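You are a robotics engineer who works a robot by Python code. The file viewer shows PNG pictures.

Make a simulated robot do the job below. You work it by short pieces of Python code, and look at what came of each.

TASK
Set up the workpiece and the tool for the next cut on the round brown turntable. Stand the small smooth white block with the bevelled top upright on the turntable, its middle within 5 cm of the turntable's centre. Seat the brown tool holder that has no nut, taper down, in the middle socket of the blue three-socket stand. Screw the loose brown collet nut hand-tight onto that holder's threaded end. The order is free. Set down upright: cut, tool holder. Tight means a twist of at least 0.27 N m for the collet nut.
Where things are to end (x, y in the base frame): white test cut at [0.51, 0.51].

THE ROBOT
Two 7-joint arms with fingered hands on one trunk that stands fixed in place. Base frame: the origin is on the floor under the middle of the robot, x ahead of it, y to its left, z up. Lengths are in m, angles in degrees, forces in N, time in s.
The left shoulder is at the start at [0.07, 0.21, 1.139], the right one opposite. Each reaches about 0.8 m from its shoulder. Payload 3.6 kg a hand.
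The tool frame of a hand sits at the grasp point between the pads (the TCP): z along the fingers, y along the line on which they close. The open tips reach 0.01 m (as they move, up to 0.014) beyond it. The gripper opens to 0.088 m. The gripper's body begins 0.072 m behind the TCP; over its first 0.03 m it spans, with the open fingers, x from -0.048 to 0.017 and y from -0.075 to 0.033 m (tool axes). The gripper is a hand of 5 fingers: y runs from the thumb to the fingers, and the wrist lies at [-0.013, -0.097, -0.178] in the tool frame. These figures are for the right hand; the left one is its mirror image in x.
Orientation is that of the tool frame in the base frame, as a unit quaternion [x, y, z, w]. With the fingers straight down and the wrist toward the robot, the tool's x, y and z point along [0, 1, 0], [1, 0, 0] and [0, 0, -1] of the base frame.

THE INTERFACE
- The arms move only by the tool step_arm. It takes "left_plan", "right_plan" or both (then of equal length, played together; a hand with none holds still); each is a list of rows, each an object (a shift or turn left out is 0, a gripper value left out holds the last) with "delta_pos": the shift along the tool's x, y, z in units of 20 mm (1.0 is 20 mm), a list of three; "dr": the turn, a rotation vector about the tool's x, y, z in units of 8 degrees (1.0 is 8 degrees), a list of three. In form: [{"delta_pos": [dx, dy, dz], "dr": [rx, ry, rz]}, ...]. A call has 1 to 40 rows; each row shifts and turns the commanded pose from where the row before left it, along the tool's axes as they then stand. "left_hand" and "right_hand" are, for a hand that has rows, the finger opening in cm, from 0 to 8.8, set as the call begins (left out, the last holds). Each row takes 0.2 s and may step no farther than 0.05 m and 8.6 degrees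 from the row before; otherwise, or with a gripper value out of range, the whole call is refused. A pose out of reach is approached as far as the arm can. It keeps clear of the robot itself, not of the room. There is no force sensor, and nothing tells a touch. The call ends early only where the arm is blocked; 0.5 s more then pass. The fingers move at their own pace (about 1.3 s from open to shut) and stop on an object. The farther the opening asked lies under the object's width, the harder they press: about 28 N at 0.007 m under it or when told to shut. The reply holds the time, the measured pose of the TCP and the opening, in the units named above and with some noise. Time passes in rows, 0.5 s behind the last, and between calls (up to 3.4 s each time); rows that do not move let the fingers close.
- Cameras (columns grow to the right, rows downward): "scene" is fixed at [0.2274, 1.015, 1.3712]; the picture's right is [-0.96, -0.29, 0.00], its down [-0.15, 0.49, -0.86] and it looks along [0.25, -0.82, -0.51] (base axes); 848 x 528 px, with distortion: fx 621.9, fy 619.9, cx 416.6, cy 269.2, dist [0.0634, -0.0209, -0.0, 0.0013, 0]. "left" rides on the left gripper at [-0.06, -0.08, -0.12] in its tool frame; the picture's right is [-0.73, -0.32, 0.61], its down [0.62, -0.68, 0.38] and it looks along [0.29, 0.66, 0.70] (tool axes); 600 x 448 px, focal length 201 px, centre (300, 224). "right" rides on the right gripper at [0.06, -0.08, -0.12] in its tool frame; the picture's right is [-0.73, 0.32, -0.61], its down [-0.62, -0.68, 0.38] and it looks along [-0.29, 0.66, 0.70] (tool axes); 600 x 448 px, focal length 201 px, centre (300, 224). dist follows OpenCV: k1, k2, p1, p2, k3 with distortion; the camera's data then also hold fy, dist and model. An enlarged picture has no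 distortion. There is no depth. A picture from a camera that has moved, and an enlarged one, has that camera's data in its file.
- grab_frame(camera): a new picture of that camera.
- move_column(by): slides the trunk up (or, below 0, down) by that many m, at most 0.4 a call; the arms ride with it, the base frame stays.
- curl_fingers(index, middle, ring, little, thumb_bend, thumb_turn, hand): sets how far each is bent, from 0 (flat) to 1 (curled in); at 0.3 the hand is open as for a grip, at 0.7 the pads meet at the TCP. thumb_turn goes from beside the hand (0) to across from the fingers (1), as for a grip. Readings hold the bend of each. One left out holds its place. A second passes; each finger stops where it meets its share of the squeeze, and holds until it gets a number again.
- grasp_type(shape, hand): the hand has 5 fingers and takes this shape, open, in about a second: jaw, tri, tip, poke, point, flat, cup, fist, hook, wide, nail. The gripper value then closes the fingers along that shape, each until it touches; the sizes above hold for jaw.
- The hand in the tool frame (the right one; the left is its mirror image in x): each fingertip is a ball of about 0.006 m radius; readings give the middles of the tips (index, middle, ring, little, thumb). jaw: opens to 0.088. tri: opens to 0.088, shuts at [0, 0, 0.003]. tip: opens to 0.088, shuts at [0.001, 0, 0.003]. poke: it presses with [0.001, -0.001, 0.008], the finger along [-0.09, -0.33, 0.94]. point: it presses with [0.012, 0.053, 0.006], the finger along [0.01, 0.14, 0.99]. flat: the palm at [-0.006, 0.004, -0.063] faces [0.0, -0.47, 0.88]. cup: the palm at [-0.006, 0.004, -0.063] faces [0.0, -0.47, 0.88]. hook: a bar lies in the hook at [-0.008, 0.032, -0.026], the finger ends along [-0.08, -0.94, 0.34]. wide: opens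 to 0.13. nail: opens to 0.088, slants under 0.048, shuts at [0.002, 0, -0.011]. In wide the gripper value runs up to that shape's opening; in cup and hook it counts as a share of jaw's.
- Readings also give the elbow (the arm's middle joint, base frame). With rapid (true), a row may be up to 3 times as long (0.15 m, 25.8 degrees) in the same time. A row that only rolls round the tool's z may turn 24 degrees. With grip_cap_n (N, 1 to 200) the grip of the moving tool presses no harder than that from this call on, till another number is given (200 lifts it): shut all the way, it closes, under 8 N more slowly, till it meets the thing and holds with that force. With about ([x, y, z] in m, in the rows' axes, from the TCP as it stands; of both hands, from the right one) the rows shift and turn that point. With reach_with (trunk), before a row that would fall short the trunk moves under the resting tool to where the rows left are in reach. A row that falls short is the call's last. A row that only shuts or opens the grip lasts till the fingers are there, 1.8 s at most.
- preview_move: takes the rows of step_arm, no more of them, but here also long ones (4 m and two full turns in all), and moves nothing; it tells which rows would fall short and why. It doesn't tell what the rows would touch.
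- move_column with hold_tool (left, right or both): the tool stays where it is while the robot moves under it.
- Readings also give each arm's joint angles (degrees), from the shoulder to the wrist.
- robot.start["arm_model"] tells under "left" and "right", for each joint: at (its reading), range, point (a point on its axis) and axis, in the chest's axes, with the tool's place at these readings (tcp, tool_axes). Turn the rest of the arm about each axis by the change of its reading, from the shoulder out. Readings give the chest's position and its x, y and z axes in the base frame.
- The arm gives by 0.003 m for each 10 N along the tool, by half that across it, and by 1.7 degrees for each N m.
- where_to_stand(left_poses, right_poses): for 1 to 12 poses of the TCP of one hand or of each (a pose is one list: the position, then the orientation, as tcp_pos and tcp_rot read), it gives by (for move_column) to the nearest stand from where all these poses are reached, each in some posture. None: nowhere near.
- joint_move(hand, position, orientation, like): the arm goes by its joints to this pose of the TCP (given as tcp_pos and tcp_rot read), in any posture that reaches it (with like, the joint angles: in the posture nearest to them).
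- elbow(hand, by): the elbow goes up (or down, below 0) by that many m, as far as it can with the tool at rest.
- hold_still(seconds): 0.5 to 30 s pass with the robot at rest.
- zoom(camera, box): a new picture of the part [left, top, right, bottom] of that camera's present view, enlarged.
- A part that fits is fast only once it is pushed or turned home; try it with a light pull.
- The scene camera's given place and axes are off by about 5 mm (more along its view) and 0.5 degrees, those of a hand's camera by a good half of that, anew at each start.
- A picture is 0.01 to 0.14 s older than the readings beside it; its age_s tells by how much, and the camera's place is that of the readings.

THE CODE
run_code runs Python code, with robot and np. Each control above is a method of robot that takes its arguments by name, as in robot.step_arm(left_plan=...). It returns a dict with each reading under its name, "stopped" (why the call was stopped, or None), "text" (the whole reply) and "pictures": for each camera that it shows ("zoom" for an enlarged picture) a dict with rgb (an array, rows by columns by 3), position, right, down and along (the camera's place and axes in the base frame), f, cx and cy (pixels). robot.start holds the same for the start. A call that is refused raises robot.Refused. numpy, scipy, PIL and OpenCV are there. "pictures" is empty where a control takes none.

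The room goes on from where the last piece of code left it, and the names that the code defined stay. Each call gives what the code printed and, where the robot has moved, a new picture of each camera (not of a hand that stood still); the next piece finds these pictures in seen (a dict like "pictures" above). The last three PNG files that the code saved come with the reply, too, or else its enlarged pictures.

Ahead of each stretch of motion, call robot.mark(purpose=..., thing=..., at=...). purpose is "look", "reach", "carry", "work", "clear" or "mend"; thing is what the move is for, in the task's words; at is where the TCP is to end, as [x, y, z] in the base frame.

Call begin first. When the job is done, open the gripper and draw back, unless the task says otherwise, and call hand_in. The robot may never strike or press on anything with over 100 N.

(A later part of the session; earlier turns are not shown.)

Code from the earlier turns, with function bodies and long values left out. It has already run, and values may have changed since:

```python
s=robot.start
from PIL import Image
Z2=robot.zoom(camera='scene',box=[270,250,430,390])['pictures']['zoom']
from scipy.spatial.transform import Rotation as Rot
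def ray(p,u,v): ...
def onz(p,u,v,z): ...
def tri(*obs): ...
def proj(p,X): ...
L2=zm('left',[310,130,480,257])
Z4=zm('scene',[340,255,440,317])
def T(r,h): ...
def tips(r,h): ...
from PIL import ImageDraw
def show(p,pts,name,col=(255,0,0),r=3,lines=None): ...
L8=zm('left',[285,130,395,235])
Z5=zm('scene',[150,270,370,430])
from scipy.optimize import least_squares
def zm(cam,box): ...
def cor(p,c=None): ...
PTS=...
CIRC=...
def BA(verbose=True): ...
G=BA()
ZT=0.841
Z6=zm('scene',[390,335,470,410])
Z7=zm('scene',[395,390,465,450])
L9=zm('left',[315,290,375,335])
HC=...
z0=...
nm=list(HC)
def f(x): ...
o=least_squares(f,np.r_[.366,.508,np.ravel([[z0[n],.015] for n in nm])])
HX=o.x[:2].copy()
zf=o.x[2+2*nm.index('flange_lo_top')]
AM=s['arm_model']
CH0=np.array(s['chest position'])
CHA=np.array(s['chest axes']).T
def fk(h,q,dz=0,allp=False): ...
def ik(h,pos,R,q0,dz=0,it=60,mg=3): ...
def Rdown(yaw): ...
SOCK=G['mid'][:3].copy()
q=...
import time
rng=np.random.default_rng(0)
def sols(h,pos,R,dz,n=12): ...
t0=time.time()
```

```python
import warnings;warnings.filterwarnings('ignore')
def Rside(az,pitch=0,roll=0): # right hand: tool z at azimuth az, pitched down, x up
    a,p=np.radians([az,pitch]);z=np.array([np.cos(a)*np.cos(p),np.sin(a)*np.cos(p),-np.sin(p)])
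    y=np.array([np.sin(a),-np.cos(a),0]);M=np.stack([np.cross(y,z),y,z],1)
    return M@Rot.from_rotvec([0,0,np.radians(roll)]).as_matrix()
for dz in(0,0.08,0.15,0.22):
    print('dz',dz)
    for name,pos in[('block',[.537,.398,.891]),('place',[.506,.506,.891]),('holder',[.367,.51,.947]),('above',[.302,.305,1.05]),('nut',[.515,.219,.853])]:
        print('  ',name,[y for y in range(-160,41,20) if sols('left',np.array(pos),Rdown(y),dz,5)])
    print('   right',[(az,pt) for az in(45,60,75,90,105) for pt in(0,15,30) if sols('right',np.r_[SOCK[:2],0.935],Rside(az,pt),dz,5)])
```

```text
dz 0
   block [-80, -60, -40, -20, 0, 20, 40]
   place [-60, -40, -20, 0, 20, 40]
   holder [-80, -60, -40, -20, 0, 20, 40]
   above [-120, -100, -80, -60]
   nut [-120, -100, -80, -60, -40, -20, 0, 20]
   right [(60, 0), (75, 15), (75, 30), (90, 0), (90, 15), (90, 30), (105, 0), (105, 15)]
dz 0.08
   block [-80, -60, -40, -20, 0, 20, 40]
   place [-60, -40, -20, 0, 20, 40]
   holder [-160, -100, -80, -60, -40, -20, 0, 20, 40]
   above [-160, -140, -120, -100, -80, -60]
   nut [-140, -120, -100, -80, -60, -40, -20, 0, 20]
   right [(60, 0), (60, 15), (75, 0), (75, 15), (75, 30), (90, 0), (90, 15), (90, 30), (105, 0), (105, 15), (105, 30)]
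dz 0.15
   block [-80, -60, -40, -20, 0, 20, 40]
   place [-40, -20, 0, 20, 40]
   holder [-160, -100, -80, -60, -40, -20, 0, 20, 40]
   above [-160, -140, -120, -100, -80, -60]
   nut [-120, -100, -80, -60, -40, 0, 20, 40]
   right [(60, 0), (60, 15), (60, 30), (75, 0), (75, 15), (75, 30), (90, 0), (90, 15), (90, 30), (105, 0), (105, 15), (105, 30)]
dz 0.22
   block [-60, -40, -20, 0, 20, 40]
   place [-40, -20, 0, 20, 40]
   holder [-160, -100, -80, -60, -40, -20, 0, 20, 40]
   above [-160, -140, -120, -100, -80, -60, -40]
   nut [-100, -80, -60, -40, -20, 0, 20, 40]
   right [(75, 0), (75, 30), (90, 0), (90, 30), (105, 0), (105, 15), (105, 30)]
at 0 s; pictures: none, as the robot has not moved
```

```python
from scipy.spatial.transform import Slerp
CMD={h:(np.array(s[h+'_tcp_pos']),Rot.from_quat(s[h+'_tcp_rot']).as_matrix()) for h in('left','right')}
LAST=s
def to_rows(p,R,poses):
    rows=[]
    for p2,R2 in poses:
        rows.append({'delta_pos':[float(a) for a in R.T@(p2-p)/0.02],'dr':[float(a) for a in np.degrees(Rot.from_matrix(R.T@R2).as_rotvec())/8]})
        p,R=p2,R2
    return rows
def path(p,R,wps,v=0.035,w=8.0,blend=0.03,vend=0.008,n=None):
    """smooth path through waypoints [(pos,R)], corners rounded, eased at both ends"""
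    P=[np.array(p,float)]+[np.array(a,float) for a,b in wps];Rs=Rot.from_matrix([R]+[b for a,b in wps])
    c=[0]
    for i in range(1,len(P)):
        c.append(c[-1]+max(np.linalg.norm(P[i]-P[i-1])/v,np.degrees((Rs[i-1].inv()*Rs[i]).magnitude())/w,1e-3))
    c=np.array(c);N=600;u=np.linspace(0,c[-1],N)
    X=np.stack([np.interp(u,c,np.array(P)[:,k]) for k in range(3)],1)
    k=int(min(blend/v/c[-1]*N,N//3))
    if k>1 and len(P)>2:
        Xe=np.r_[2*X[0]-X[k:0:-1],X,2*X[-1]-X[-2:-k-2:-1]]
        X=np.stack([np.convolve(Xe[:,j],np.ones(2*k+1)/(2*k+1),'valid') for j in range(3)],1)
    sl=Slerp(c,Rs)
    e0=min(1,vend/v)
    sp=np.minimum(1,np.minimum(np.sqrt(0.3**2+u*0.9),np.sqrt(e0**2+(c[-1]-u)*0.5)))
    t=np.r_[0,np.cumsum(np.diff(u)/((sp[1:]+sp[:-1])/2))]
    if n is None: n=max(1,int(np.ceil(t[-1])))
    uu=np.interp(np.linspace(0,t[-1],n+1)[1:],t,u)
    return [(np.array([np.interp(a,u,X[:,j]) for j in range(3)]),sl(min(a,c[-1])).as_matrix()) for a in uu]
def yawof(R): return np.degrees(np.arctan2(R[1,1],R[0,1]))
def rep(r,hs):
    global LAST;LAST=r
    for h in hs:
        p,R=T(r,h);e=p-CMD[h][0];er=np.degrees((R*Rot.from_matrix(CMD[h][1]).inv()).as_rotvec())
        print(h,'t',r['t'],'pos',p,'yaw %.1f'%yawof(R.as_matrix()),'err mm',(e*1000).round(1),'deg',er.round(2),'w',r[h+'_grip_width'],'q',r[h+'_joint angles'],'bend',r[h+'_bend'],'chest z',r['chest position'][2])
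    if r['stopped']: print('STOPPED',r['stopped'],r['text'])
    for k,v in r['pictures'].items(): v['cam']=k
def run(h,poses,grip=None,**kw):
    a={h+'_plan':to_rows(*CMD[h],poses)}
    if grip is not None:a[h+'_hand']=grip
    r=robot.step_arm(**a,**kw);CMD[h]=poses[-1];rep(r,[h]);return r
def go(h,wps,grip=None,cap=None,**kw):
    return run(h,path(*CMD[h],wps,**kw),grip,**({'grip_cap_n':cap} if cap else {}))
def prev(h,wps):
    r=robot.preview_move(**{h+'_plan':to_rows(*CMD[h],[(np.array(a,float),b) for a,b in wps])});print(r['text'])
BG=np.array([0.537,0.398,0.891])
wp=[(BG+[0,0,.09],Rdown(-52)),(BG,Rdown(-52)),(BG+[0,0,.03],Rdown(-52)),([.506,.506,.921],Rdown(-45)),([.506,.506,.891],Rdown(-45)),([.506,.506,1.0],Rdown(-45)),([.367,.51,1.02],Rdown(-70)),([.367,.51,.947],Rdown(-70)),([.367,.51,1.05],Rdown(-70)),([.302,.305,1.05],Rdown(-80)),([.302,.305,.952],Rdown(-80)),([.302,.305,1.02],Rdown(-80)),([.515,.219,.95],Rdown(-60)),([.515,.219,.853],Rdown(-60)),([.515,.219,1.0],Rdown(-60)),([.302,.305,1.0],Rdown(-60)),([.302,.305,.97],Rdown(-60)),([.302,.305,.97],Rdown(-130)),([.302,.305,.97],Rdown(-200))]
prev('left',wp)
for dz in(0,.1,.18):
  q=s['left_joint angles']
  for p_,R_ in wp:
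    q,ok=ik('left',np.array(p_),R_,q,dz,200);print(dz,p_,round(yawof(R_)),ok,q.round(),fk('left',q,dz,True)[2][3].round(2))
```

```text
every row is in reach
left fingertips at the last pose, as now bent (base frame): [[0.257, 0.325, 0.968], [0.251, 0.312, 0.967], [0.246, 0.299, 0.97], [0.243, 0.286, 0.986], [0.348, 0.286, 0.969]]
0 [0.537 0.398 0.981] -52 True [ 63.  67. -48.  79. 103. -78. -45.] [0.2  0.48 1.09]
0 [0.537 0.398 0.891] -52 True [ 53.  66. -50.  77. 103. -67. -52.] [0.19 0.48 1.07]
0 [0.537 0.398 0.921] -52 True [ 56.  67. -49.  79. 103. -70. -49.] [0.2  0.48 1.08]
0 [0.506, 0.506, 0.921] -45 True [ 53.  74. -46.  67. 110. -73. -60.] [0.17 0.5  1.09]
0 [0.506, 0.506, 0.891] -45 True [ 49.  73. -47.  65. 111. -70. -63.] [0.17 0.5  1.08]
0 [0.506, 0.506, 1.0] -45 True [ 82.  76. -71.  67. 114. -78. -56.] [0.17 0.5  1.13]
0 [0.367, 0.51, 1.02] -70 True [  9. 113. -27.  83. 153. -78. -95.] [0.08 0.5  1.25]
0 [0.367, 0.51, 0.947] -70 True [  8. 107. -31.  84. 149. -71. -98.] [0.08 0.51 1.22]
0 [0.367, 0.51, 1.05] -70 False [  5. 120. -27.  83. 161. -78. -99.] [0.08 0.48 1.28]
0 [0.302, 0.305, 1.05] -80 True [ 21. 130. -27. 129. 161. -57. -84.] [0.03 0.45 1.32]
0 [0.302, 0.305, 0.952] -80 True [ 11. 122. -33. 132. 151. -42. -88.] [0.07 0.48 1.29]
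0 [0.302, 0.305, 1.02] -80 True [ 19. 128. -30. 130. 158. -52. -85.] [0.04 0.46 1.32]
0 [0.515, 0.219, 0.95] -60 True [-45. 137.  21. 103. 161. -27. -62.] [0.25 0.41 1.29]
0 [0.515, 0.219, 0.853] -60 True [-62. 136.  26.  99. 160. -19. -69.] [0.28 0.41 1.22]
0 [0.515, 0.219, 1.0] -60 True [-38. 138.  21. 102. 161. -33. -59.] [0.23 0.41 1.31]
0 [0.302, 0.305, 1.0] -60 True [ 26. 129. -39. 137. 150. -38. -66.] [0.01 0.46 1.31]
0 [0.302, 0.305, 0.97] -60 True [ 23. 126. -42. 138. 146. -33. -67.] [0.03 0.47 1.3 ]
0 [0.302, 0.305, 0.97] -130 True [ -14.  112.    3.  121.  141.  -78. -109.] [0.13 0.49 1.25]
0 [0.302, 0.305, 0.97] 160 False [ -28.  144.   10.  127.  134.  -78. -164.] [0.21 0.39 1.35]
0.1 [0.537 0.398 0.981] -52 True [ 53.  67. -53.  77. 105. -65. -53.] [0.19 0.48 1.17]
0.1 [0.537 0.398 0.891] -52 True [ 46.  61. -55.  69. 106. -57. -62.] [0.2  0.47 1.13]
0.1 [0.537 0.398 0.921] -52 True [ 48.  64. -54.  72. 106. -59. -59.] [0.2  0.47 1.15]
0.1 [0.506, 0.506, 0.921] -45 True [ 45.  69. -51.  59. 114. -63. -71.] [0.18 0.49 1.16]
0.1 [0.506, 0.506, 0.891] -45 True [ 43.  66. -51.  55. 115. -61. -74.] [0.18 0.48 1.14]
0.1 [0.506, 0.506, 1.0] -45 True [ 52.  74. -50.  66. 112. -70. -62.] [0.17 0.5  1.19]
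0.1 [0.367, 0.51, 1.02] -70 True [ 36.  97. -51.  84. 136. -74. -92.] [0.07 0.52 1.26]
0.1 [0.367, 0.51, 0.947] -70 True [ 33.  92. -57.  80. 137. -67. -99.] [0.09 0.52 1.24]
0.1 [0.367, 0.51, 1.05] -70 True [ 38.  99. -48.  84. 135. -78. -89.] [0.07 0.52 1.27]
0.1 [0.302, 0.305, 1.05] -80 True [ 36. 109. -48. 132. 131. -53. -69.] [0.04 0.51 1.32]
0.1 [0.302, 0.305, 0.952] -80 True [ 28. 100. -57. 127. 120. -42. -73.] [0.07 0.52 1.27]
0.1 [0.302, 0.305, 1.02] -80 True [ 34. 107. -51. 131. 128. -50. -71.] [0.05 0.51 1.3 ]
0.1 [0.515, 0.219, 0.95] -60 True [ 41.  53. -43.  99.  82. -65. -30.] [0.22 0.44 1.1 ]
0.1 [0.515, 0.219, 0.853] -60 True [ 34.  48. -46.  89.  79. -56. -40.] [0.21 0.42 1.07]
0.1 [0.515, 0.219, 1.0] -60 True [ 46.  54. -42. 101.  84. -71. -27.] [0.23 0.45 1.12]
0.1 [0.302, 0.305, 1.0] -60 True [ 25. 113. -53. 137. 123. -28. -56.] [0.04 0.5  1.34]
0.1 [0.302, 0.305, 0.97] -60 True [ 21. 110. -54. 135. 118. -25. -55.] [0.06 0.51 1.32]
0.1 [0.302, 0.305, 0.97] -130 True [ 107.   83. -126.  119.  120.  -78. -104.] [0.13 0.51 1.24]
0.1 [0.302, 0.305, 0.97] 160 False [ 116.   54. -144.  125.  108.  -78. -142.] [0.26 0.45 1.31]
0.18 [0.537 0.398 0.981] -52 True [ 51.  63. -61.  70. 110. -56. -62.] [0.2  0.47 1.23]
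0.18 [0.537 0.398 0.891] -52 True [ 45.  54. -61.  55. 113. -51. -75.] [0.22 0.44 1.19]
0.18 [0.537 0.398 0.921] -52 True [ 47.  58. -62.  61. 112. -52. -70.] [0.21 0.46 1.2 ]
0.18 [0.506, 0.506, 0.921] -45 True [ 44.  60. -57.  46. 120. -59. -83.] [0.2  0.47 1.21]
0.18 [0.506, 0.506, 0.891] -45 True [ 44.  55. -57.  37. 121. -59. -89.] [0.22 0.45 1.19]
0.18 [0.506, 0.506, 1.0] -45 True [ 49.  70. -57.  59. 118. -61. -72.] [0.18 0.49 1.25]
0.18 [0.367, 0.51, 1.02] -70 True [  33.   92.  -57.   80.  137.  -67. -100.] [0.09 0.52 1.31]
0.18 [0.367, 0.51, 0.947] -70 True [  30.   84.  -61.   72.  137.  -63. -107.] [0.11 0.51 1.27]
0.18 [0.367, 0.51, 1.05] -70 True [ 35.  94. -56.  82. 136. -69. -97.] [0.08 0.52 1.33]
0.18 [0.302, 0.305, 1.05] -80 True [ 28. 102. -55. 129. 122. -44. -73.] [0.06 0.51 1.36]
0.18 [0.302, 0.305, 0.952] -80 True [ 22.  91. -61. 119. 114. -36. -77.] [0.09 0.52 1.3 ]
0.18 [0.302, 0.305, 1.02] -80 True [ 26.  99. -57. 126. 119. -41. -74.] [0.07 0.52 1.35]
0.18 [0.515, 0.219, 0.95] -60 True [ 39.  51. -52.  91.  82. -54. -37.] [0.22 0.43 1.17]
0.18 [0.515, 0.219, 0.853] -60 True [ 34.  43. -54.  75.  84. -46. -51.] [0.22 0.4  1.13]
0.18 [0.515, 0.219, 1.0] -60 True [ 43.  54. -51.  96.  83. -59. -32.] [0.22 0.44 1.19]
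0.18 [0.302, 0.305, 1.0] -60 True [ 16. 103. -56. 131. 109. -21. -52.] [0.07 0.51 1.36]
0.18 [0.302, 0.305, 0.97] -60 True [ 13.  98. -57. 127. 104. -19. -51.] [0.08 0.52 1.34]
0.18 [0.302, 0.305, 0.97] -130 True [  35.   77.  -61.  112.  108.  -78. -106.] [0.13 0.5  1.25]
0.18 [0.302, 0.305, 0.97] 160 True [ 104.   52. -144.  116.  104.  -78. -147.] [0.27 0.44 1.35]
at 0 s; pictures: scene
```

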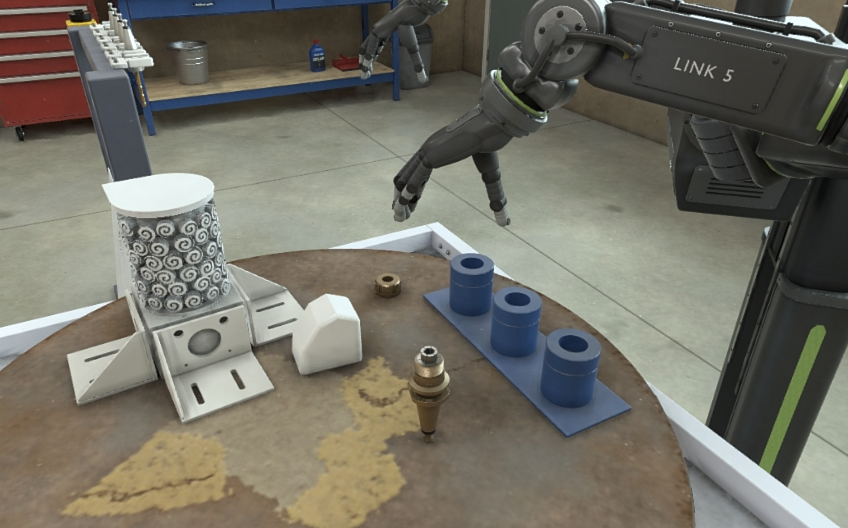

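```python
robot.mark(purpose='reach',thing='brown tool holder',at=[float(HX[0]),float(HX[1]),0.948])
r=robot.grasp_type(shape='tri',hand='left');rep(r,['left']);print(r['left_fingertips'])
r=go('left',[(np.r_[HX,1.04],Rdown(-38)),(np.r_[HX,0.995],Rdown(-45))],grip=6.5)
print(r['left_fingertips'])
```

```text
left t 0.9 pos [0.3637 0.4384 1.0986] yaw 0.0 err mm [ 0.9 -0.1 -0.5] deg [0. 0. 0.] w 0.086 q [57.2, 116.9, -40.1, 122.8, 103.5, -62.5, 15.6] bend [0.31, 0.3, 0.92, 0.93, 0.3, 0.97] chest z 1.1387
[[-0.0068, 0.0485, 0.0026], [0.0071, 0.0506, 0.0028], [0.0212, -0.0067, -0.0418], [0.0312, -0.0072, -0.0474], [0.0003, -0.0503, 0.0012]]
left t 3.8 pos [0.3675 0.5096 0.9917] yaw -44.8 err mm [ 0.3 -0.  -3.3] deg [-0.15  0.06  0.18] w 0.064 q [65.1, 106.0, -66.4, 96.0, 128.0, -68.0, -60.1] bend [0.41, 0.4, 0.95, 0.96, 0.41, 0.99] chest z 1.1387
[[-0.0067, 0.0387, 0.003], [0.0069, 0.0385, 0.0036], [0.021, -0.0053, -0.0465], [0.0302, -0.0066, -0.0523], [0.0002, -0.039, 0.002]]
at 4 s; pictures: scene, left
```

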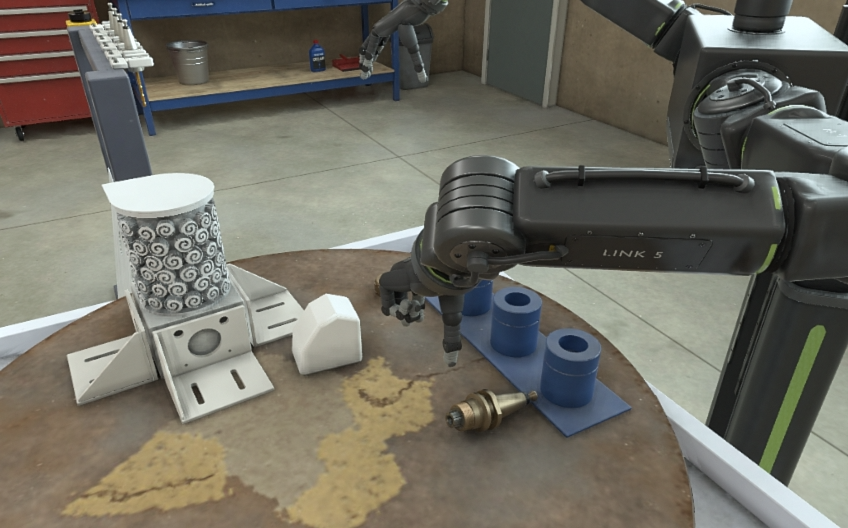

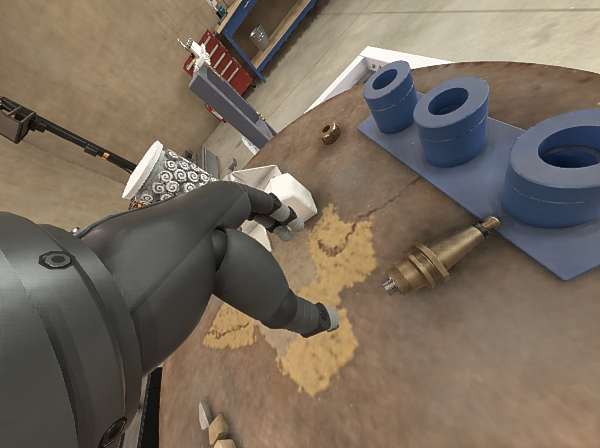

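```python
S1={k:dict(v,cam=k) for k,v in seen.items()}
Z8=zm('scene',[435,370,555,445])
LA=zm('left',[370,195,510,300])
g=robot.grab_frame(camera='scene');print(g['text'])
print(np.abs(g['pictures']['scene']['rgb'].astype(int)-S1['scene']['rgb'])[380:440,440:545].mean())
```

```text
taken
0.7966137566137567
at 4 s; pictures: 030_zoom.png, 031_zoom.png
```

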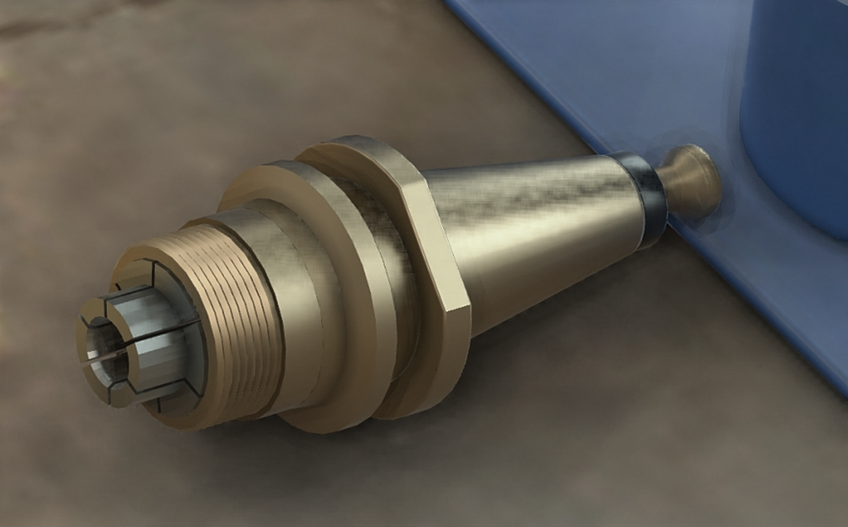

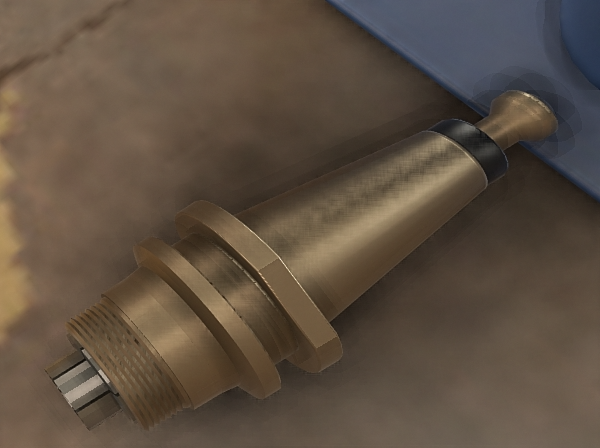

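```python
LB=zm('left',[350,50,500,162])
LC=zm('left',[500,105,600,180])
LD=zm('left',[295,105,375,165])
```

```text
at 4 s; pictures: 033_zoom.png, 034_zoom.png, 035_zoom.png
```

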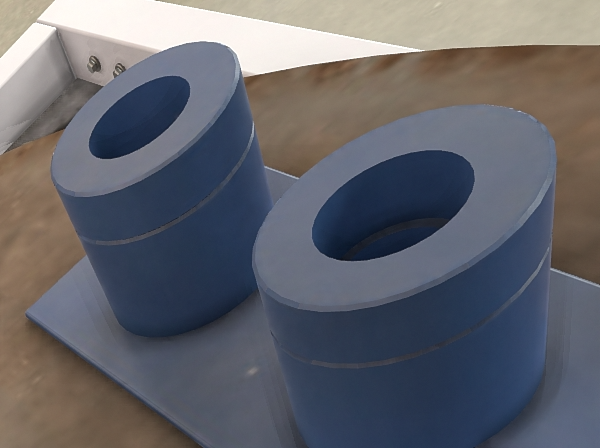

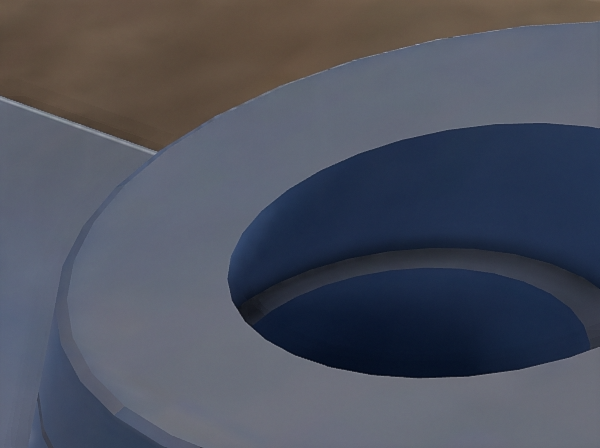

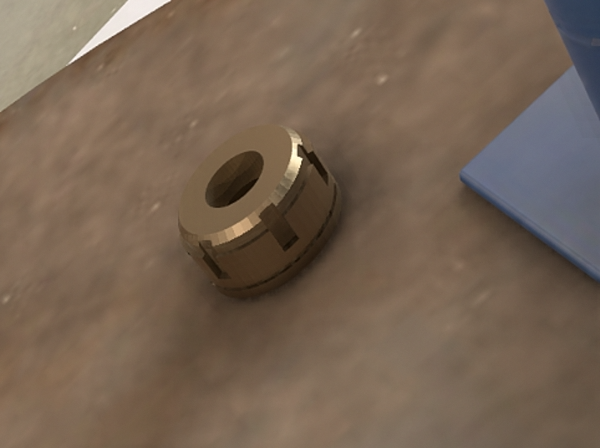

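```python
print('cam pos given',LB['position'],' from cmd',CMD['left'][0]+CMD['left'][1]@[-.06,-.08,-.12])
print('pred',proj(cor(LD),[G['nut'],G['corner'],G['s1'],G['s2']]),proj(cor(LB),[G['sp'],G['corner'],G['mid'][:3],G['far'][:3]]))
PTS['nut'].append((LD,234.5,179));PTS['corner'].append((LD,462,175));PTS['s1'].append((LD,382,80));PTS['s2'].append((LD,356,33));PTS['sp'].append((LB,252,372))
CIRC['far'].append((LB,[(89,145),(174,76),(190,90),(105,159)]))
CIRC['mid'].append((LB,[(312,234),(438,150),(474,179),(350,261)]))
CIRC['near'].append((LC,[(228,279),(530,123),(430,378),(300,182),(590,350)]))
PTS.update({'f1':[(Z8,402,188),(LA,260,271)],'f2':[(Z8,422,176),(LA,277,258)],'f3':[(Z8,447,310),(LA,317,349)],'f4':[(Z8,470,306),(LA,337,336)]})
G=BA()
print(tri((cor(Z8),103,352),(cor(LA),66,399)),tri((cor(Z8),697,181),(cor(LA),531,113)))
```

```text
cam pos given [0.2688 0.5228 1.1116]  from cmd [0.2682 0.5238 1.115 ]
pred [[237.3656 174.3771]
 [462.7983 170.5366]
 [384.753   73.1548]
 [358.7997  26.3396]] [[255.4348 368.1708]
 [ 27.1773 311.4075]
 [394.7137 200.7973]
 [140.5241 112.3966]]
nut [0.5168 0.2173 0.8627] [0.0007 0.0018 0.002 ]
corner [0.458  0.2185 0.8429] [0.0008 0.0019 0.0021]
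s1 [0.4956 0.1678 0.8391] [0.0009 0.0023 0.0023]
s2 [0.5103 0.1441 0.8391] [0.001  0.0025 0.0023]
s3 [0.5695 0.1898 0.8399] [0.0013 0.0022 0.0026]
s4 [0.5654 0.1579 0.8396] [0.0014 0.0024 0.0026]
a1 [0.6717 0.3175 0.8448] [0.0013 0.0015 0.0025]
a2 [0.6342 0.3515 0.8448] [0.0011 0.0013 0.0024]
a3 [0.7083 0.3494 0.8571] [0.0018 0.0014 0.0027]
a4 [0.666  0.3873 0.857 ] [0.0016 0.0013 0.0027]
a5 [0.708  0.3492 0.9072] [0.0018 0.0014 0.0024]
a6 [0.6661 0.3871 0.9069] [0.0016 0.0012 0.0024]
b1 [0.6628 0.444  0.8584] [0.0015 0.0012 0.0026]
b2 [0.7005 0.486  0.8584] [0.0016 0.0011 0.0026]
b3 [0.6632 0.4432 0.9079] [0.0016 0.0011 0.0024]
b4 [0.7008 0.4852 0.9081] [0.0016 0.0011 0.0024]
b5 [0.6313 0.4799 0.8454] [0.0013 0.0011 0.0026]
b6 [0.665  0.5176 0.8459] [0.0014 0.0011 0.0026]
sp [0.3514 0.2828 0.8437] [0.0009 0.0014 0.0019]
f1 [0.3046 0.466  0.8861] [0.001  0.0007 0.0018]
f2 [0.3017 0.4626 0.8864] [0.001  0.0007 0.0018]
f3 [0.294  0.4789 0.8739] [0.001  0.0006 0.0018]
f4 [0.2909 0.4749 0.8719] [0.0011 0.0006 0.0018]
far [0.3808 0.2249 0.9177 0.0172] [0.0007 0.0016 0.0014 0.0002]
mid [0.3022 0.3034 0.9181 0.0173] [0.0009 0.0012 0.0012 0.0001]
near [0.2237 0.3817 0.9182 0.0173] [0.0012 0.001  0.0012 0.0001]
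{'scene': array([-0.0009, -0.0076,  0.0022,  0.0016, -0.0022,  0.0036]), 'left': array([ 0.001 , -0.0007,  0.0024, -0.0001, -0.0011, -0.0012]), 'right': array([ 0.0028,  0.0025, -0.0019, -0.0013,  0.0005,  0.0003])} rms 0.33022863104945493 max 1.6647481575712482
(array([0.3452, 0.503 , 0.8729]), [0.0003, 0.0003]) (array([0.2605, 0.4104, 0.8508]), [0.0001, 0.0001])
at 4 s; pictures: none, as the robot has not moved
```

```python
ZT=0.840
SOCK=G['mid'][:3].copy()
nose=tri((cor(Z8),103,352),(cor(LA),66,399))[0];stud=tri((cor(Z8),697,181),(cor(LA),531,113))[0]
ax=(nose-stud)/np.linalg.norm(nose-stud);print(ax,np.degrees(np.arctan2(ax[1],ax[0])),np.degrees(np.arcsin(ax[2])))
def Rt(yaw,phi): # fingers down, then leaned by phi toward tool +x
    return Rdown(yaw)@Rot.from_rotvec([0,np.radians(phi),0]).as_matrix()
def margin(h,q):
    lo,hi=np.array(AM[h]['range']).T;return np.minimum(q-lo,hi-q).min()
def best(h,pos,R,dz,n=10):
    so=sols(h,np.array(pos),R,dz,n)
    if not so: return None
    q=max(so,key=lambda q:margin(h,q));return round(margin(h,q)),q.round()
HG=nose-0.023*ax;print(HG)
gy=np.degrees(np.arctan2(ax[1],ax[0]))-90
for dz in(0,.1,.18,.25):
    for th in(15,30,45): print('grasp',dz,th,best('left',HG,Rt(gy,-th),dz))
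for dz in(0,.1,.18):
  for phi in(35,50,65):
    print('ins',dz,phi,[(y,(best('left',np.r_[SOCK[:2],.952],Rt(y,phi),dz,6) or [None])[0],(best('left',np.r_[SOCK[:2],1.04],Rt(y,phi),dz,6) or [None])[0]) for y in(-60,-90,-120,-150)])
Z9=zm('scene',[360,240,500,380])
```

```text
[0.6645 0.7268 0.1736] 47.56271903335717 9.996351714706824
[0.3299 0.4862 0.8689]
grasp 0 15 (28, array([-19., 119., -39.,  92.,   9.,  52.,  75.]))
grasp 0 30 (7, array([ 26.,  94., -55.,  78., 149., -74., -69.]))
grasp 0 45 None
grasp 0.1 15 (30, array([-36.,  98., -15.,  82., -13.,  47.,  85.]))
grasp 0.1 30 (11, array([ 48.,  82., -88.,  65., -26.,  70.,  99.]))
grasp 0.1 45 None
grasp 0.18 15 (32, array([ 27.,  80., -75.,  68., -24.,  49.,  85.]))
grasp 0.18 30 (6, array([ 23.,  67., -58.,  46., 143., -75., -85.]))
grasp 0.18 45 None
grasp 0.25 15 (27, array([ 24.,  66., -74.,  49., -23.,  54.,  78.]))
grasp 0.25 30 None
grasp 0.25 45 None
ins 0 35 [(-60, None, None), (-90, None, None), (-120, 13, 3), (-150, 15, None)]
ins 0 50 [(-60, None, None), (-90, None, None), (-120, 7, 6), (-150, 4, None)]
ins 0 65 [(-60, None, None), (-90, None, None), (-120, 15, 9), (-150, None, None)]
ins 0.1 35 [(-60, None, None), (-90, 7, None), (-120, 11, 14), (-150, 8, 7)]
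ins 0.1 50 [(-60, None, None), (-90, 6, None), (-120, 21, 14), (-150, 7, 3)]
ins 0.1 65 [(-60, None, None), (-90, 10, None), (-120, 17, 12), (-150, 6, 4)]
ins 0.18 35 [(-60, 7, None), (-90, 10, 6), (-120, 21, 18), (-150, 3, 10)]
ins 0.18 50 [(-60, 8, None), (-90, 17, 5), (-120, 32, 20), (-150, 3, 11)]
ins 0.18 65 [(-60, 13, None), (-90, 12, 9), (-120, 17, 24), (-150, 8, 10)]
at 4 s; pictures: 036_zoom.png
```

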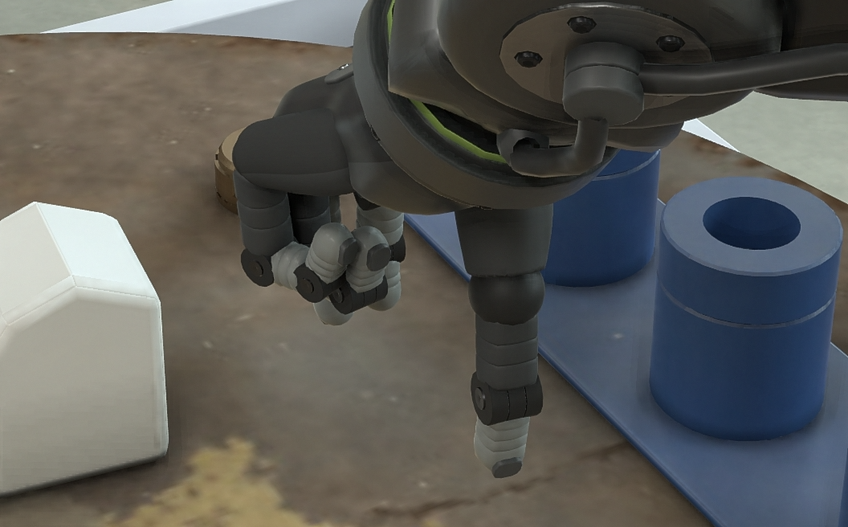

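```python
r=robot.preview_move(left_plan=[{'delta_pos':[0,0,0],'dr':[0,0,0]}]);print(r['text'],r.keys())
print(CMD['left'][0]+np.array(LAST['left_fingertips'])@CMD['left'][1].T)
RG=Rt(gy,-27);PG=nose-0.021*ax-RG@[0,0,.003]-[0,0,.001];print(PG)
prev('left',[(PG-RG[:,2]*.05,RG),(PG,RG)])
q=LAST['left_joint angles']
for p_,R_,dz in [(PG-RG[:,2]*.05,RG,0),(PG,RG,0),(PG+[0,0,.15],RG,.15)]+[(a,b,.15) for a,b in path(PG+[0,0,.15],RG,[(np.r_[SOCK[:2],1.05],Rt(-115,53)),(np.r_[SOCK[:2],.955],Rt(-115,53))])[::3]]:
    q,ok=ik('left',np.array(p_),R_,q,dz,200);print(dz,p_,ok,q.round(),fk('left',q,dz,True)[2][3].round(2))
```

```text
every row is in reach
left fingertips at the last pose, as now bent (base frame): [[0.388, 0.476, 0.992], [0.398, 0.486, 0.992], [0.377, 0.527, 1.041], [0.383, 0.535, 1.047], [0.338, 0.536, 0.993]] dict_keys(['stopped', 'text', 'every row is in reach', 'left fingertips at the last pose, as now bent (base frame)', 'pictures'])
[[0.3899 0.4775 0.992 ]
 [0.3993 0.4873 0.9914]
 [0.3783 0.5282 1.0415]
 [0.3839 0.5357 1.0473]
 [0.3398 0.5373 0.993 ]]
[0.3321 0.4887 0.8709]
every row is in reach
left fingertips at the last pose, as now bent (base frame): [[0.354, 0.456, 0.871], [0.362, 0.465, 0.865], [0.353, 0.52, 0.902], [0.361, 0.53, 0.903], [0.302, 0.513, 0.869]]
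0 [0.3474 0.5055 0.9154] True [ 10.  97. -34.  75. 149. -78. -67.] [0.09 0.52 1.16]
0 [0.3321 0.4887 0.8709] True [  8.  98. -41.  80. 154. -70. -73.] [0.09 0.52 1.16]
0.15 [0.3321 0.4887 1.0209] True [  8.  98. -41.  80. 154. -70. -73.] [0.09 0.52 1.31]
0.15 [0.331  0.4815 1.022 ] True [  9. 100. -44.  83. 156. -67. -78.] [0.09 0.52 1.32]
0.15 [0.3245 0.4412 1.0284] True [  24.  106.  -60.   98.  161.  -56. -100.] [0.06 0.51 1.35]
0.15 [0.3178 0.3997 1.0349] True [  39.  110.  -74.  111.  161.  -49. -122.] [0.03 0.51 1.35]
0.15 [0.3111 0.3582 1.0414] True [  49.  112.  -84.  121.  161.  -45. -145.] [0.   0.51 1.35]
0.15 [0.3044 0.3168 1.0479] True [  57.  113.  -93.  128.  160.  -42. -168.] [-0.01  0.5   1.34]
0.15 [0.3022 0.3034 0.9869] False [  43.  104.  -86.  124.  161.  -36. -169.] [0.04 0.52 1.32]
at 4 s; pictures: scene
```

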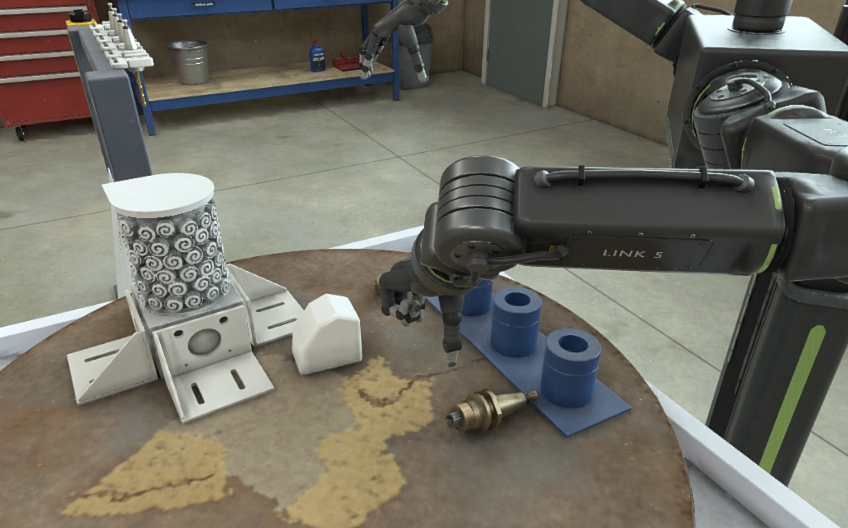

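```python
def ikc(h,pos,R,q0,dz=0,n=25):
    """IK, with the spare freedom used to keep away from the joint limits"""
    lo,hi=np.array(AM[h]['range']).T
    q,ok=ik(h,pos,R,q0,dz,100,0)
    for k in range(n):
        p,Rt_,P,Ax=fk(h,q,dz,True);J=np.r_[np.cross(Ax,p-P).T,0.2*Ax.T];nv=np.linalg.svd(J)[2][-1]
        c=lambda q:np.sum(np.exp(-(q-lo)/10)+np.exp(-(hi-q)/10))
        cand=[ik(h,pos,R,q+sg*3*nv,dz,20,0) for sg in(1,-1)]
        cand=[a for a,o in cand if o]
        if not cand:break
        b=min(cand,key=c)
        if ok and c(b)>=c(q):break
        q=b;ok=True
    return q,ok
for dz in(.1,.15,.2,.25):
  for y in(-70,-85,-100,-115):
    q=np.array([8,98,-41,80,154,-70,-73.]);mm=99
    for p_,R_ in path(PG+[0,0,dz],RG,[(np.r_[SOCK[:2],1.045],Rt(y,53)),(np.r_[SOCK[:2],.953],Rt(y,53))])[::-3][::-1]:
        q,ok=ikc('left',p_,R_,q,dz,8);mm=min(mm,margin('left',q) if ok else -1)
    print(dz,y,round(mm),q.round(),fk('left',q,dz,True)[2][[3,5]].round(2).tolist())
```

```text
0.1 -70 -1 [  91.  121. -142.  144.  142.    9. -158.] [[-0.07, 0.48, 1.21], [0.14, 0.36, 1.06]]
0.1 -85 -1 [  92.  123. -136.  140.  125.  -11. -144.] [[-0.08, 0.48, 1.21], [0.16, 0.39, 1.07]]
0.1 -100 5 [  99.  122. -134.  132.  132.  -32. -153.] [[-0.07, 0.48, 1.2], [0.19, 0.42, 1.07]]
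0.1 -115 9 [ 107.  118. -136.  125.  133.  -49. -158.] [[-0.05, 0.49, 1.18], [0.22, 0.45, 1.07]]
0.15 -70 -1 [  53.   98. -122.  138.  109.   36. -120.] [[0.04, 0.52, 1.29], [0.14, 0.35, 1.07]]
0.15 -85 -1 [  97.  117. -147.  133.  150.   -8. -172.] [[-0.05, 0.49, 1.25], [0.16, 0.39, 1.08]]
0.15 -100 0 [ 102.  115. -147.  125.  145.  -26. -171.] [[-0.04, 0.49, 1.24], [0.19, 0.42, 1.07]]
0.15 -115 -1 [ 107.  111. -147.  119.  142.  -42. -172.] [[-0.01, 0.5, 1.24], [0.22, 0.45, 1.07]]
0.2 -70 4 [  -0.   88.  -74.  129.  105.   42. -116.] [[0.08, 0.52, 1.3], [0.14, 0.35, 1.07]]
0.2 -85 -1 [  93.  108. -147.  129.  154.   -5. -172.] [[-0.01, 0.51, 1.31], [0.18, 0.39, 1.12]]
0.2 -100 -1 [  96.  106. -147.  123.  149.  -19. -172.] [[0.0, 0.51, 1.31], [0.2, 0.42, 1.11]]
0.2 -115 -1 [  99.  102. -147.  118.  144.  -32. -172.] [[0.03, 0.51, 1.31], [0.23, 0.43, 1.11]]
0.25 -70 9 [  11.   80.  -88.  119.  101.   43. -113.] [[0.09, 0.51, 1.31], [0.14, 0.35, 1.07]]
0.25 -85 -1 [  90.   98. -147.  125.  159.   -1. -172.] [[0.04, 0.52, 1.36], [0.2, 0.39, 1.15]]
0.25 -100 -1 [  90.   95. -147.  121.  153.  -12. -172.] [[0.06, 0.52, 1.36], [0.21, 0.41, 1.14]]
0.25 -115 -1 [  92.   92. -147.  116.  147.  -23. -172.] [[0.08, 0.52, 1.36], [0.24, 0.42, 1.14]]
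at 4 s; pictures: none, as the robot has not moved
```

```python
for y in(-100,-110,-120,-130,-140):
    print(y);prev('left',[(PG-RG[:,2]*.05,RG),(PG,RG),(PG+[0,0,.08],RG),(np.r_[SOCK[:2],1.04],Rt(y,53)),(np.r_[SOCK[:2],.953],Rt(y,53))])
for dz in(0,.05,.08):
  for y in(-110,-120,-130,-140):
    q=np.array([8,98,-41,80,154,-70,-73.]);mm=99
    for p_,R_ in path(PG+[0,0,.08],RG,[(np.r_[SOCK[:2],1.045],Rt(y,53)),(np.r_[SOCK[:2],.953],Rt(y,53))])[::-3][::-1]:
        q,ok=ikc('left',p_,R_,q,dz,12);mm=min(mm,margin('left',q) if ok else -1)
    print(dz,y,round(mm),q.round(),fk('left',q,dz,True)[2][[3,5]].round(2).tolist())
```

```text
-100
every row is in reach
left fingertips at the last pose, as now bent (base frame): [[0.293, 0.265, 0.946], [0.301, 0.263, 0.957], [0.278, 0.312, 0.997], [0.28, 0.313, 1.009], [0.309, 0.34, 0.952]]
-110
every row is in reach
left fingertips at the last pose, as now bent (base frame): [[0.286, 0.267, 0.946], [0.294, 0.264, 0.957], [0.28, 0.316, 0.997], [0.282, 0.316, 1.009], [0.316, 0.338, 0.952]]
-120
every row is in reach
left fingertips at the last pose, as now bent (base frame): [[0.28, 0.27, 0.946], [0.288, 0.266, 0.957], [0.283, 0.319, 0.997], [0.285, 0.319, 1.009], [0.322, 0.335, 0.952]]
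-130
every row is in reach
left fingertips at the last pose, as now bent (base frame): [[0.275, 0.274, 0.946], [0.282, 0.269, 0.957], [0.286, 0.322, 0.997], [0.288, 0.322, 1.009], [0.327, 0.331, 0.952]]
-140
every row is in reach
left fingertips at the last pose, as now bent (base frame): [[0.271, 0.279, 0.946], [0.276, 0.272, 0.957], [0.29, 0.324, 0.997], [0.292, 0.324, 1.009], [0.332, 0.326, 0.952]]
0 -110 6 [  97.  124. -110.  136.  136.  -52. -141.] [[-0.08, 0.48, 1.11], [0.21, 0.44, 1.07]]
0 -120 9 [  98.  119. -110.  131.  139.  -61. -147.] [[-0.05, 0.49, 1.11], [0.23, 0.45, 1.07]]
0 -130 5 [  98.  113. -109.  126.  143.  -69. -153.] [[-0.02, 0.5, 1.12], [0.26, 0.46, 1.07]]
0 -140 1 [  93.  107. -106.  121.  145.  -75. -160.] [[0.01, 0.51, 1.13], [0.29, 0.47, 1.07]]
0.05 -110 7 [  99.  122. -122.  133.  133.  -48. -148.] [[-0.07, 0.48, 1.15], [0.21, 0.44, 1.07]]
0.05 -120 13 [ 103.  118. -123.  127.  136.  -57. -153.] [[-0.05, 0.49, 1.15], [0.23, 0.45, 1.07]]
0.05 -130 8 [ 105.  112. -124.  122.  138.  -66. -159.] [[-0.02, 0.5, 1.15], [0.26, 0.46, 1.07]]
0.05 -140 5 [ 104.  106. -124.  118.  141.  -73. -165.] [[0.01, 0.51, 1.16], [0.29, 0.47, 1.07]]
0.08 -110 9 [ 102.  121. -130.  130.  133.  -45. -153.] [[-0.06, 0.48, 1.17], [0.21, 0.44, 1.07]]
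0.08 -120 12 [ 106.  117. -131.  125.  135.  -55. -158.] [[-0.04, 0.49, 1.17], [0.23, 0.45, 1.07]]
0.08 -130 8 [ 106.  110. -131.  120.  138.  -63. -164.] [[-0.01, 0.51, 1.18], [0.26, 0.46, 1.07]]
0.08 -140 2 [ 107.  104. -133.  115.  141.  -70. -170.] [[0.02, 0.51, 1.18], [0.29, 0.47, 1.07]]
at 4 s; pictures: scene
```

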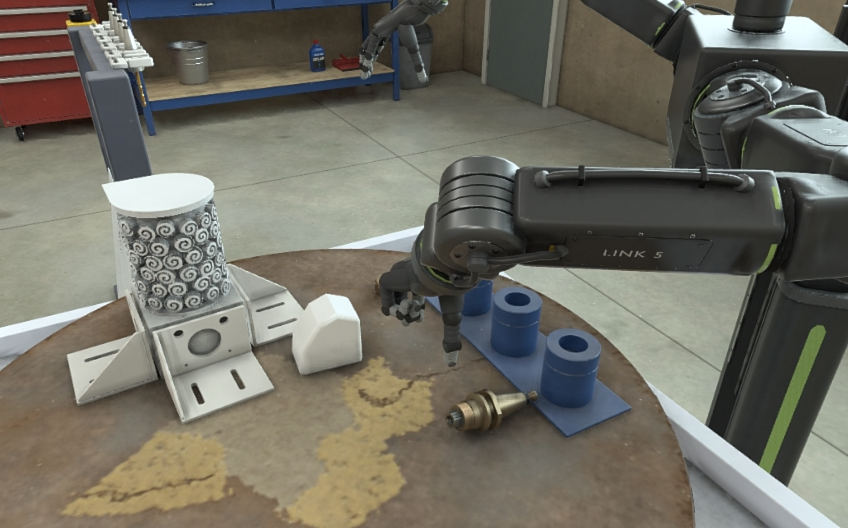

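```python
robot.mark(purpose='mend',thing='brown tool holder (toppled)',at=[float(a) for a in PG])
r=go('left',[(PG-RG[:,2]*.075,RG),(PG-RG[:,2]*.03,RG)],grip=6.5)
S2={k:dict(v,cam=k) for k,v in r['pictures'].items()}
LE=zm('left',[250,170,470,335]);ZA=zm('scene',[400,350,560,450])
print(r['left_fingertips'],LE['position'])
```

```text
left t 6.1 pos [0.3411 0.4974 0.8984] yaw -42.2 err mm [-0.2 -1.4  0.8] deg [ 0.12 -0.12  0.24] w 0.064 q [29.8, 96.6, -54.0, 78.8, 147.6, -75.0, -66.8] bend [0.41, 0.4, 0.95, 0.96, 0.41, 0.99] chest z 1.1388
[[-0.0067, 0.0387, 0.003], [0.0069, 0.0385, 0.0036], [0.021, -0.0053, -0.0465], [0.0302, -0.0066, -0.0523], [0.0002, -0.039, 0.002]] [0.2843 0.5511 1.0317]
at 6 s; pictures: scene, left, 047_zoom.png, 048_zoom.png
```

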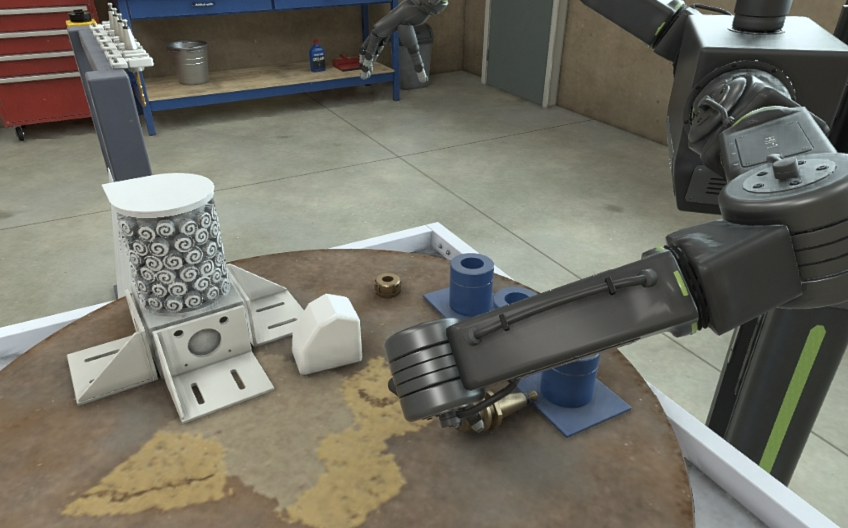

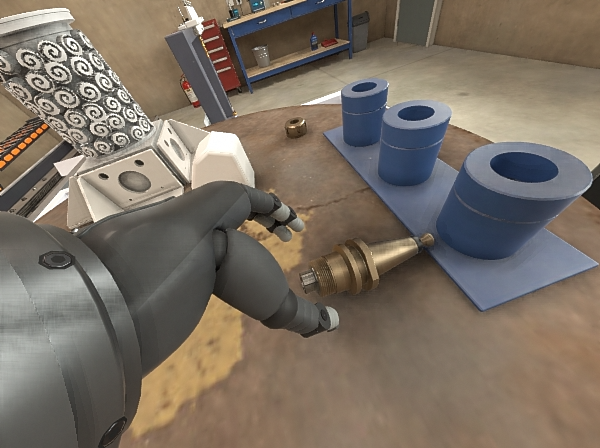

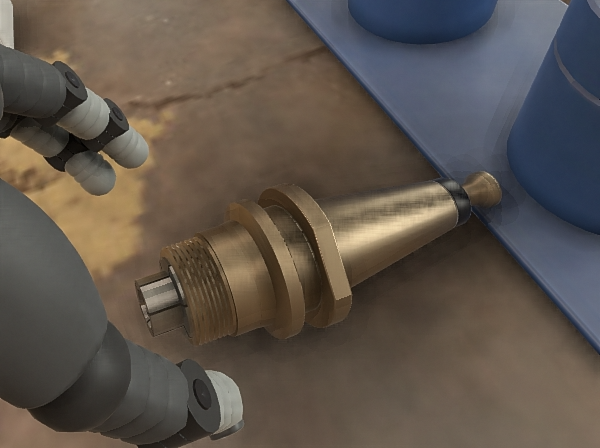

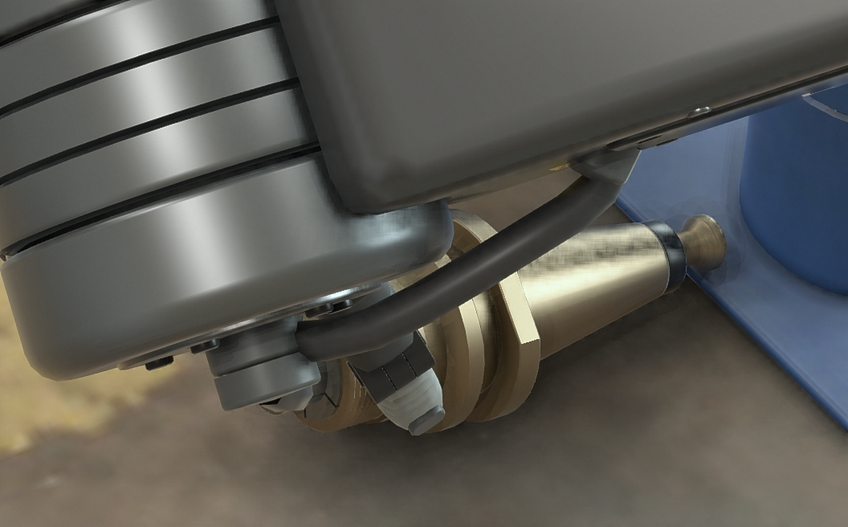

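```python
PROF=[(0.003,.0066),(0.0232,.0088),(0.0734,.023),(0.0796,.023),(0.088,.022),(0.0935,.022),(0.0935,.0169),(0.108,.016),(0.1185,.016),(0.130,.0089)]
def circ(c,a,r,n=48):
    a=a/np.linalg.norm(a);u=np.cross(a,[0.3,0.1,1.1]);u/=np.linalg.norm(u);v=np.cross(a,u);t=np.linspace(0,2*np.pi,n+1)[:,None]
    return c+r*(np.cos(t)*u+np.sin(t)*v)
def hmodel(nose,a): return [circ(nose-(0.130-h)*a,a,r) for h,r in PROF]
def over(p,curves,name,pts=(),sc=1.4):
    q=cor(p);im=Image.fromarray(p['rgb']).convert('RGB');im=im.resize((int(im.width*sc),int(im.height*sc)),Image.BICUBIC);d=ImageDraw.Draw(im)
    for c in curves: d.line([tuple(x) for x in (proj(q,c)+.5)*sc],fill=(0,255,0),width=1)
    for X in pts:
        u,v=(proj(q,X)[0]+.5)*sc;rr=0.006*q['f']/np.dot(X-q['position'],q['along'])*sc;d.ellipse([u-rr,v-rr,u+rr,v+rr],outline=(255,0,0))
    im.save(name)
over(LE,hmodel(nose,ax),'a.png',tips(LAST,'left')[[0,1,4]]);over(ZA,hmodel(nose,ax),'b.png',tips(LAST,'left')[[4]],1)
```

```text
at 6 s; pictures: a.png, b.png
```

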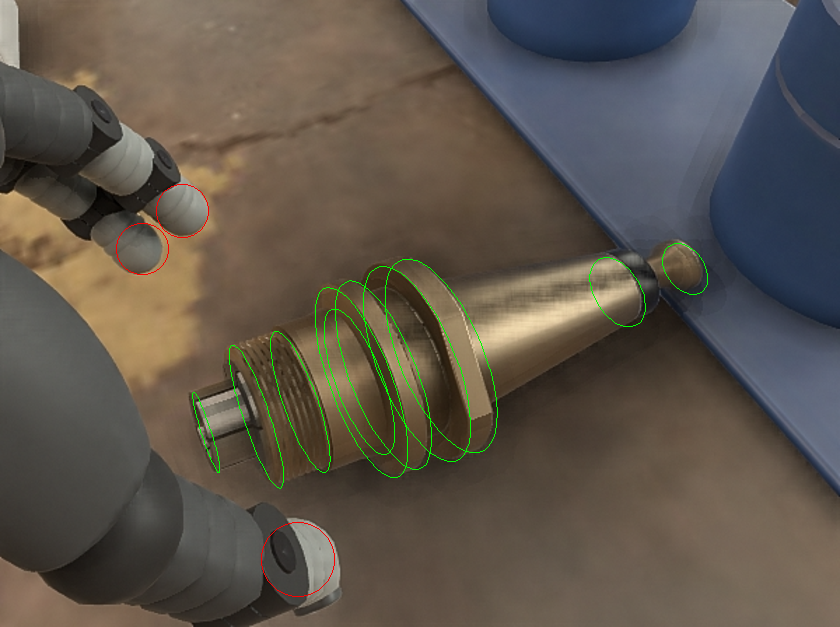

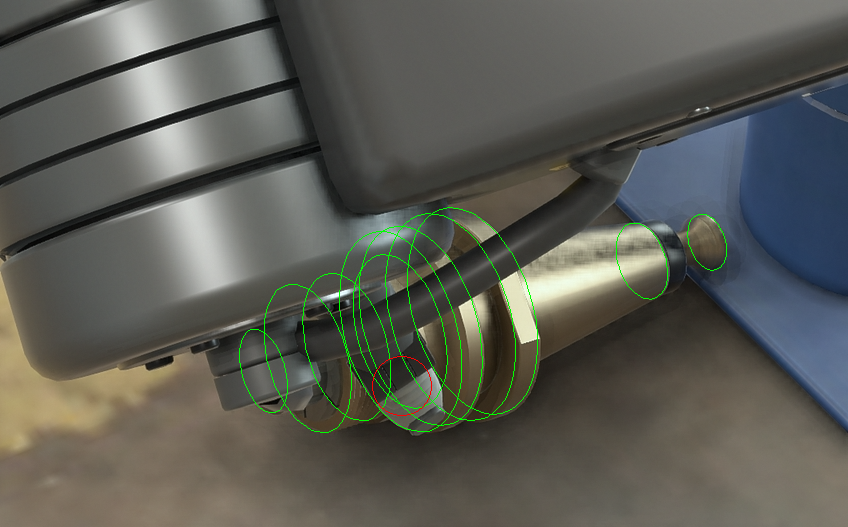

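```python
r=go('left',[(PG+[0.0003,0.0008,-0.0003],RG)])
r=run('left',[CMD['left']],grip=0)
print(r['left_fingertips'])
LF=zm('left',[230,170,450,335])
over(LF,hmodel(nose,ax),'a.png',tips(LAST,'left')[[0,1,4]])
```

```text
left t 7.3 pos [0.3328 0.4882 0.8709] yaw -42.2 err mm [ 0.4 -1.3  0.3] deg [ 0.12 -0.12  0.24] w 0.064 q [28.0, 96.6, -57.6, 81.1, 149.8, -70.3, -70.3] bend [0.41, 0.4, 0.95, 0.96, 0.41, 0.99] chest z 1.1388
left t 10.3 pos [0.3327 0.4878 0.8707] yaw -42.2 err mm [ 0.3 -1.7  0.1] deg [ 0.12 -0.12  0.24] w 0.0212 q [28.0, 96.7, -57.7, 81.3, 149.8, -70.1, -70.2] bend [0.57, 0.63, 1.0, 1.0, 0.6, 1.0] chest z 1.1407
[[-0.0066, 0.0206, 0.0035], [0.0089, 0.0152, 0.0023], [0.0211, -0.0047, -0.054], [0.0318, -0.0049, -0.0591], [0.001, -0.0181, 0.0024]]
at 10 s; pictures: scene, left, a.png
```

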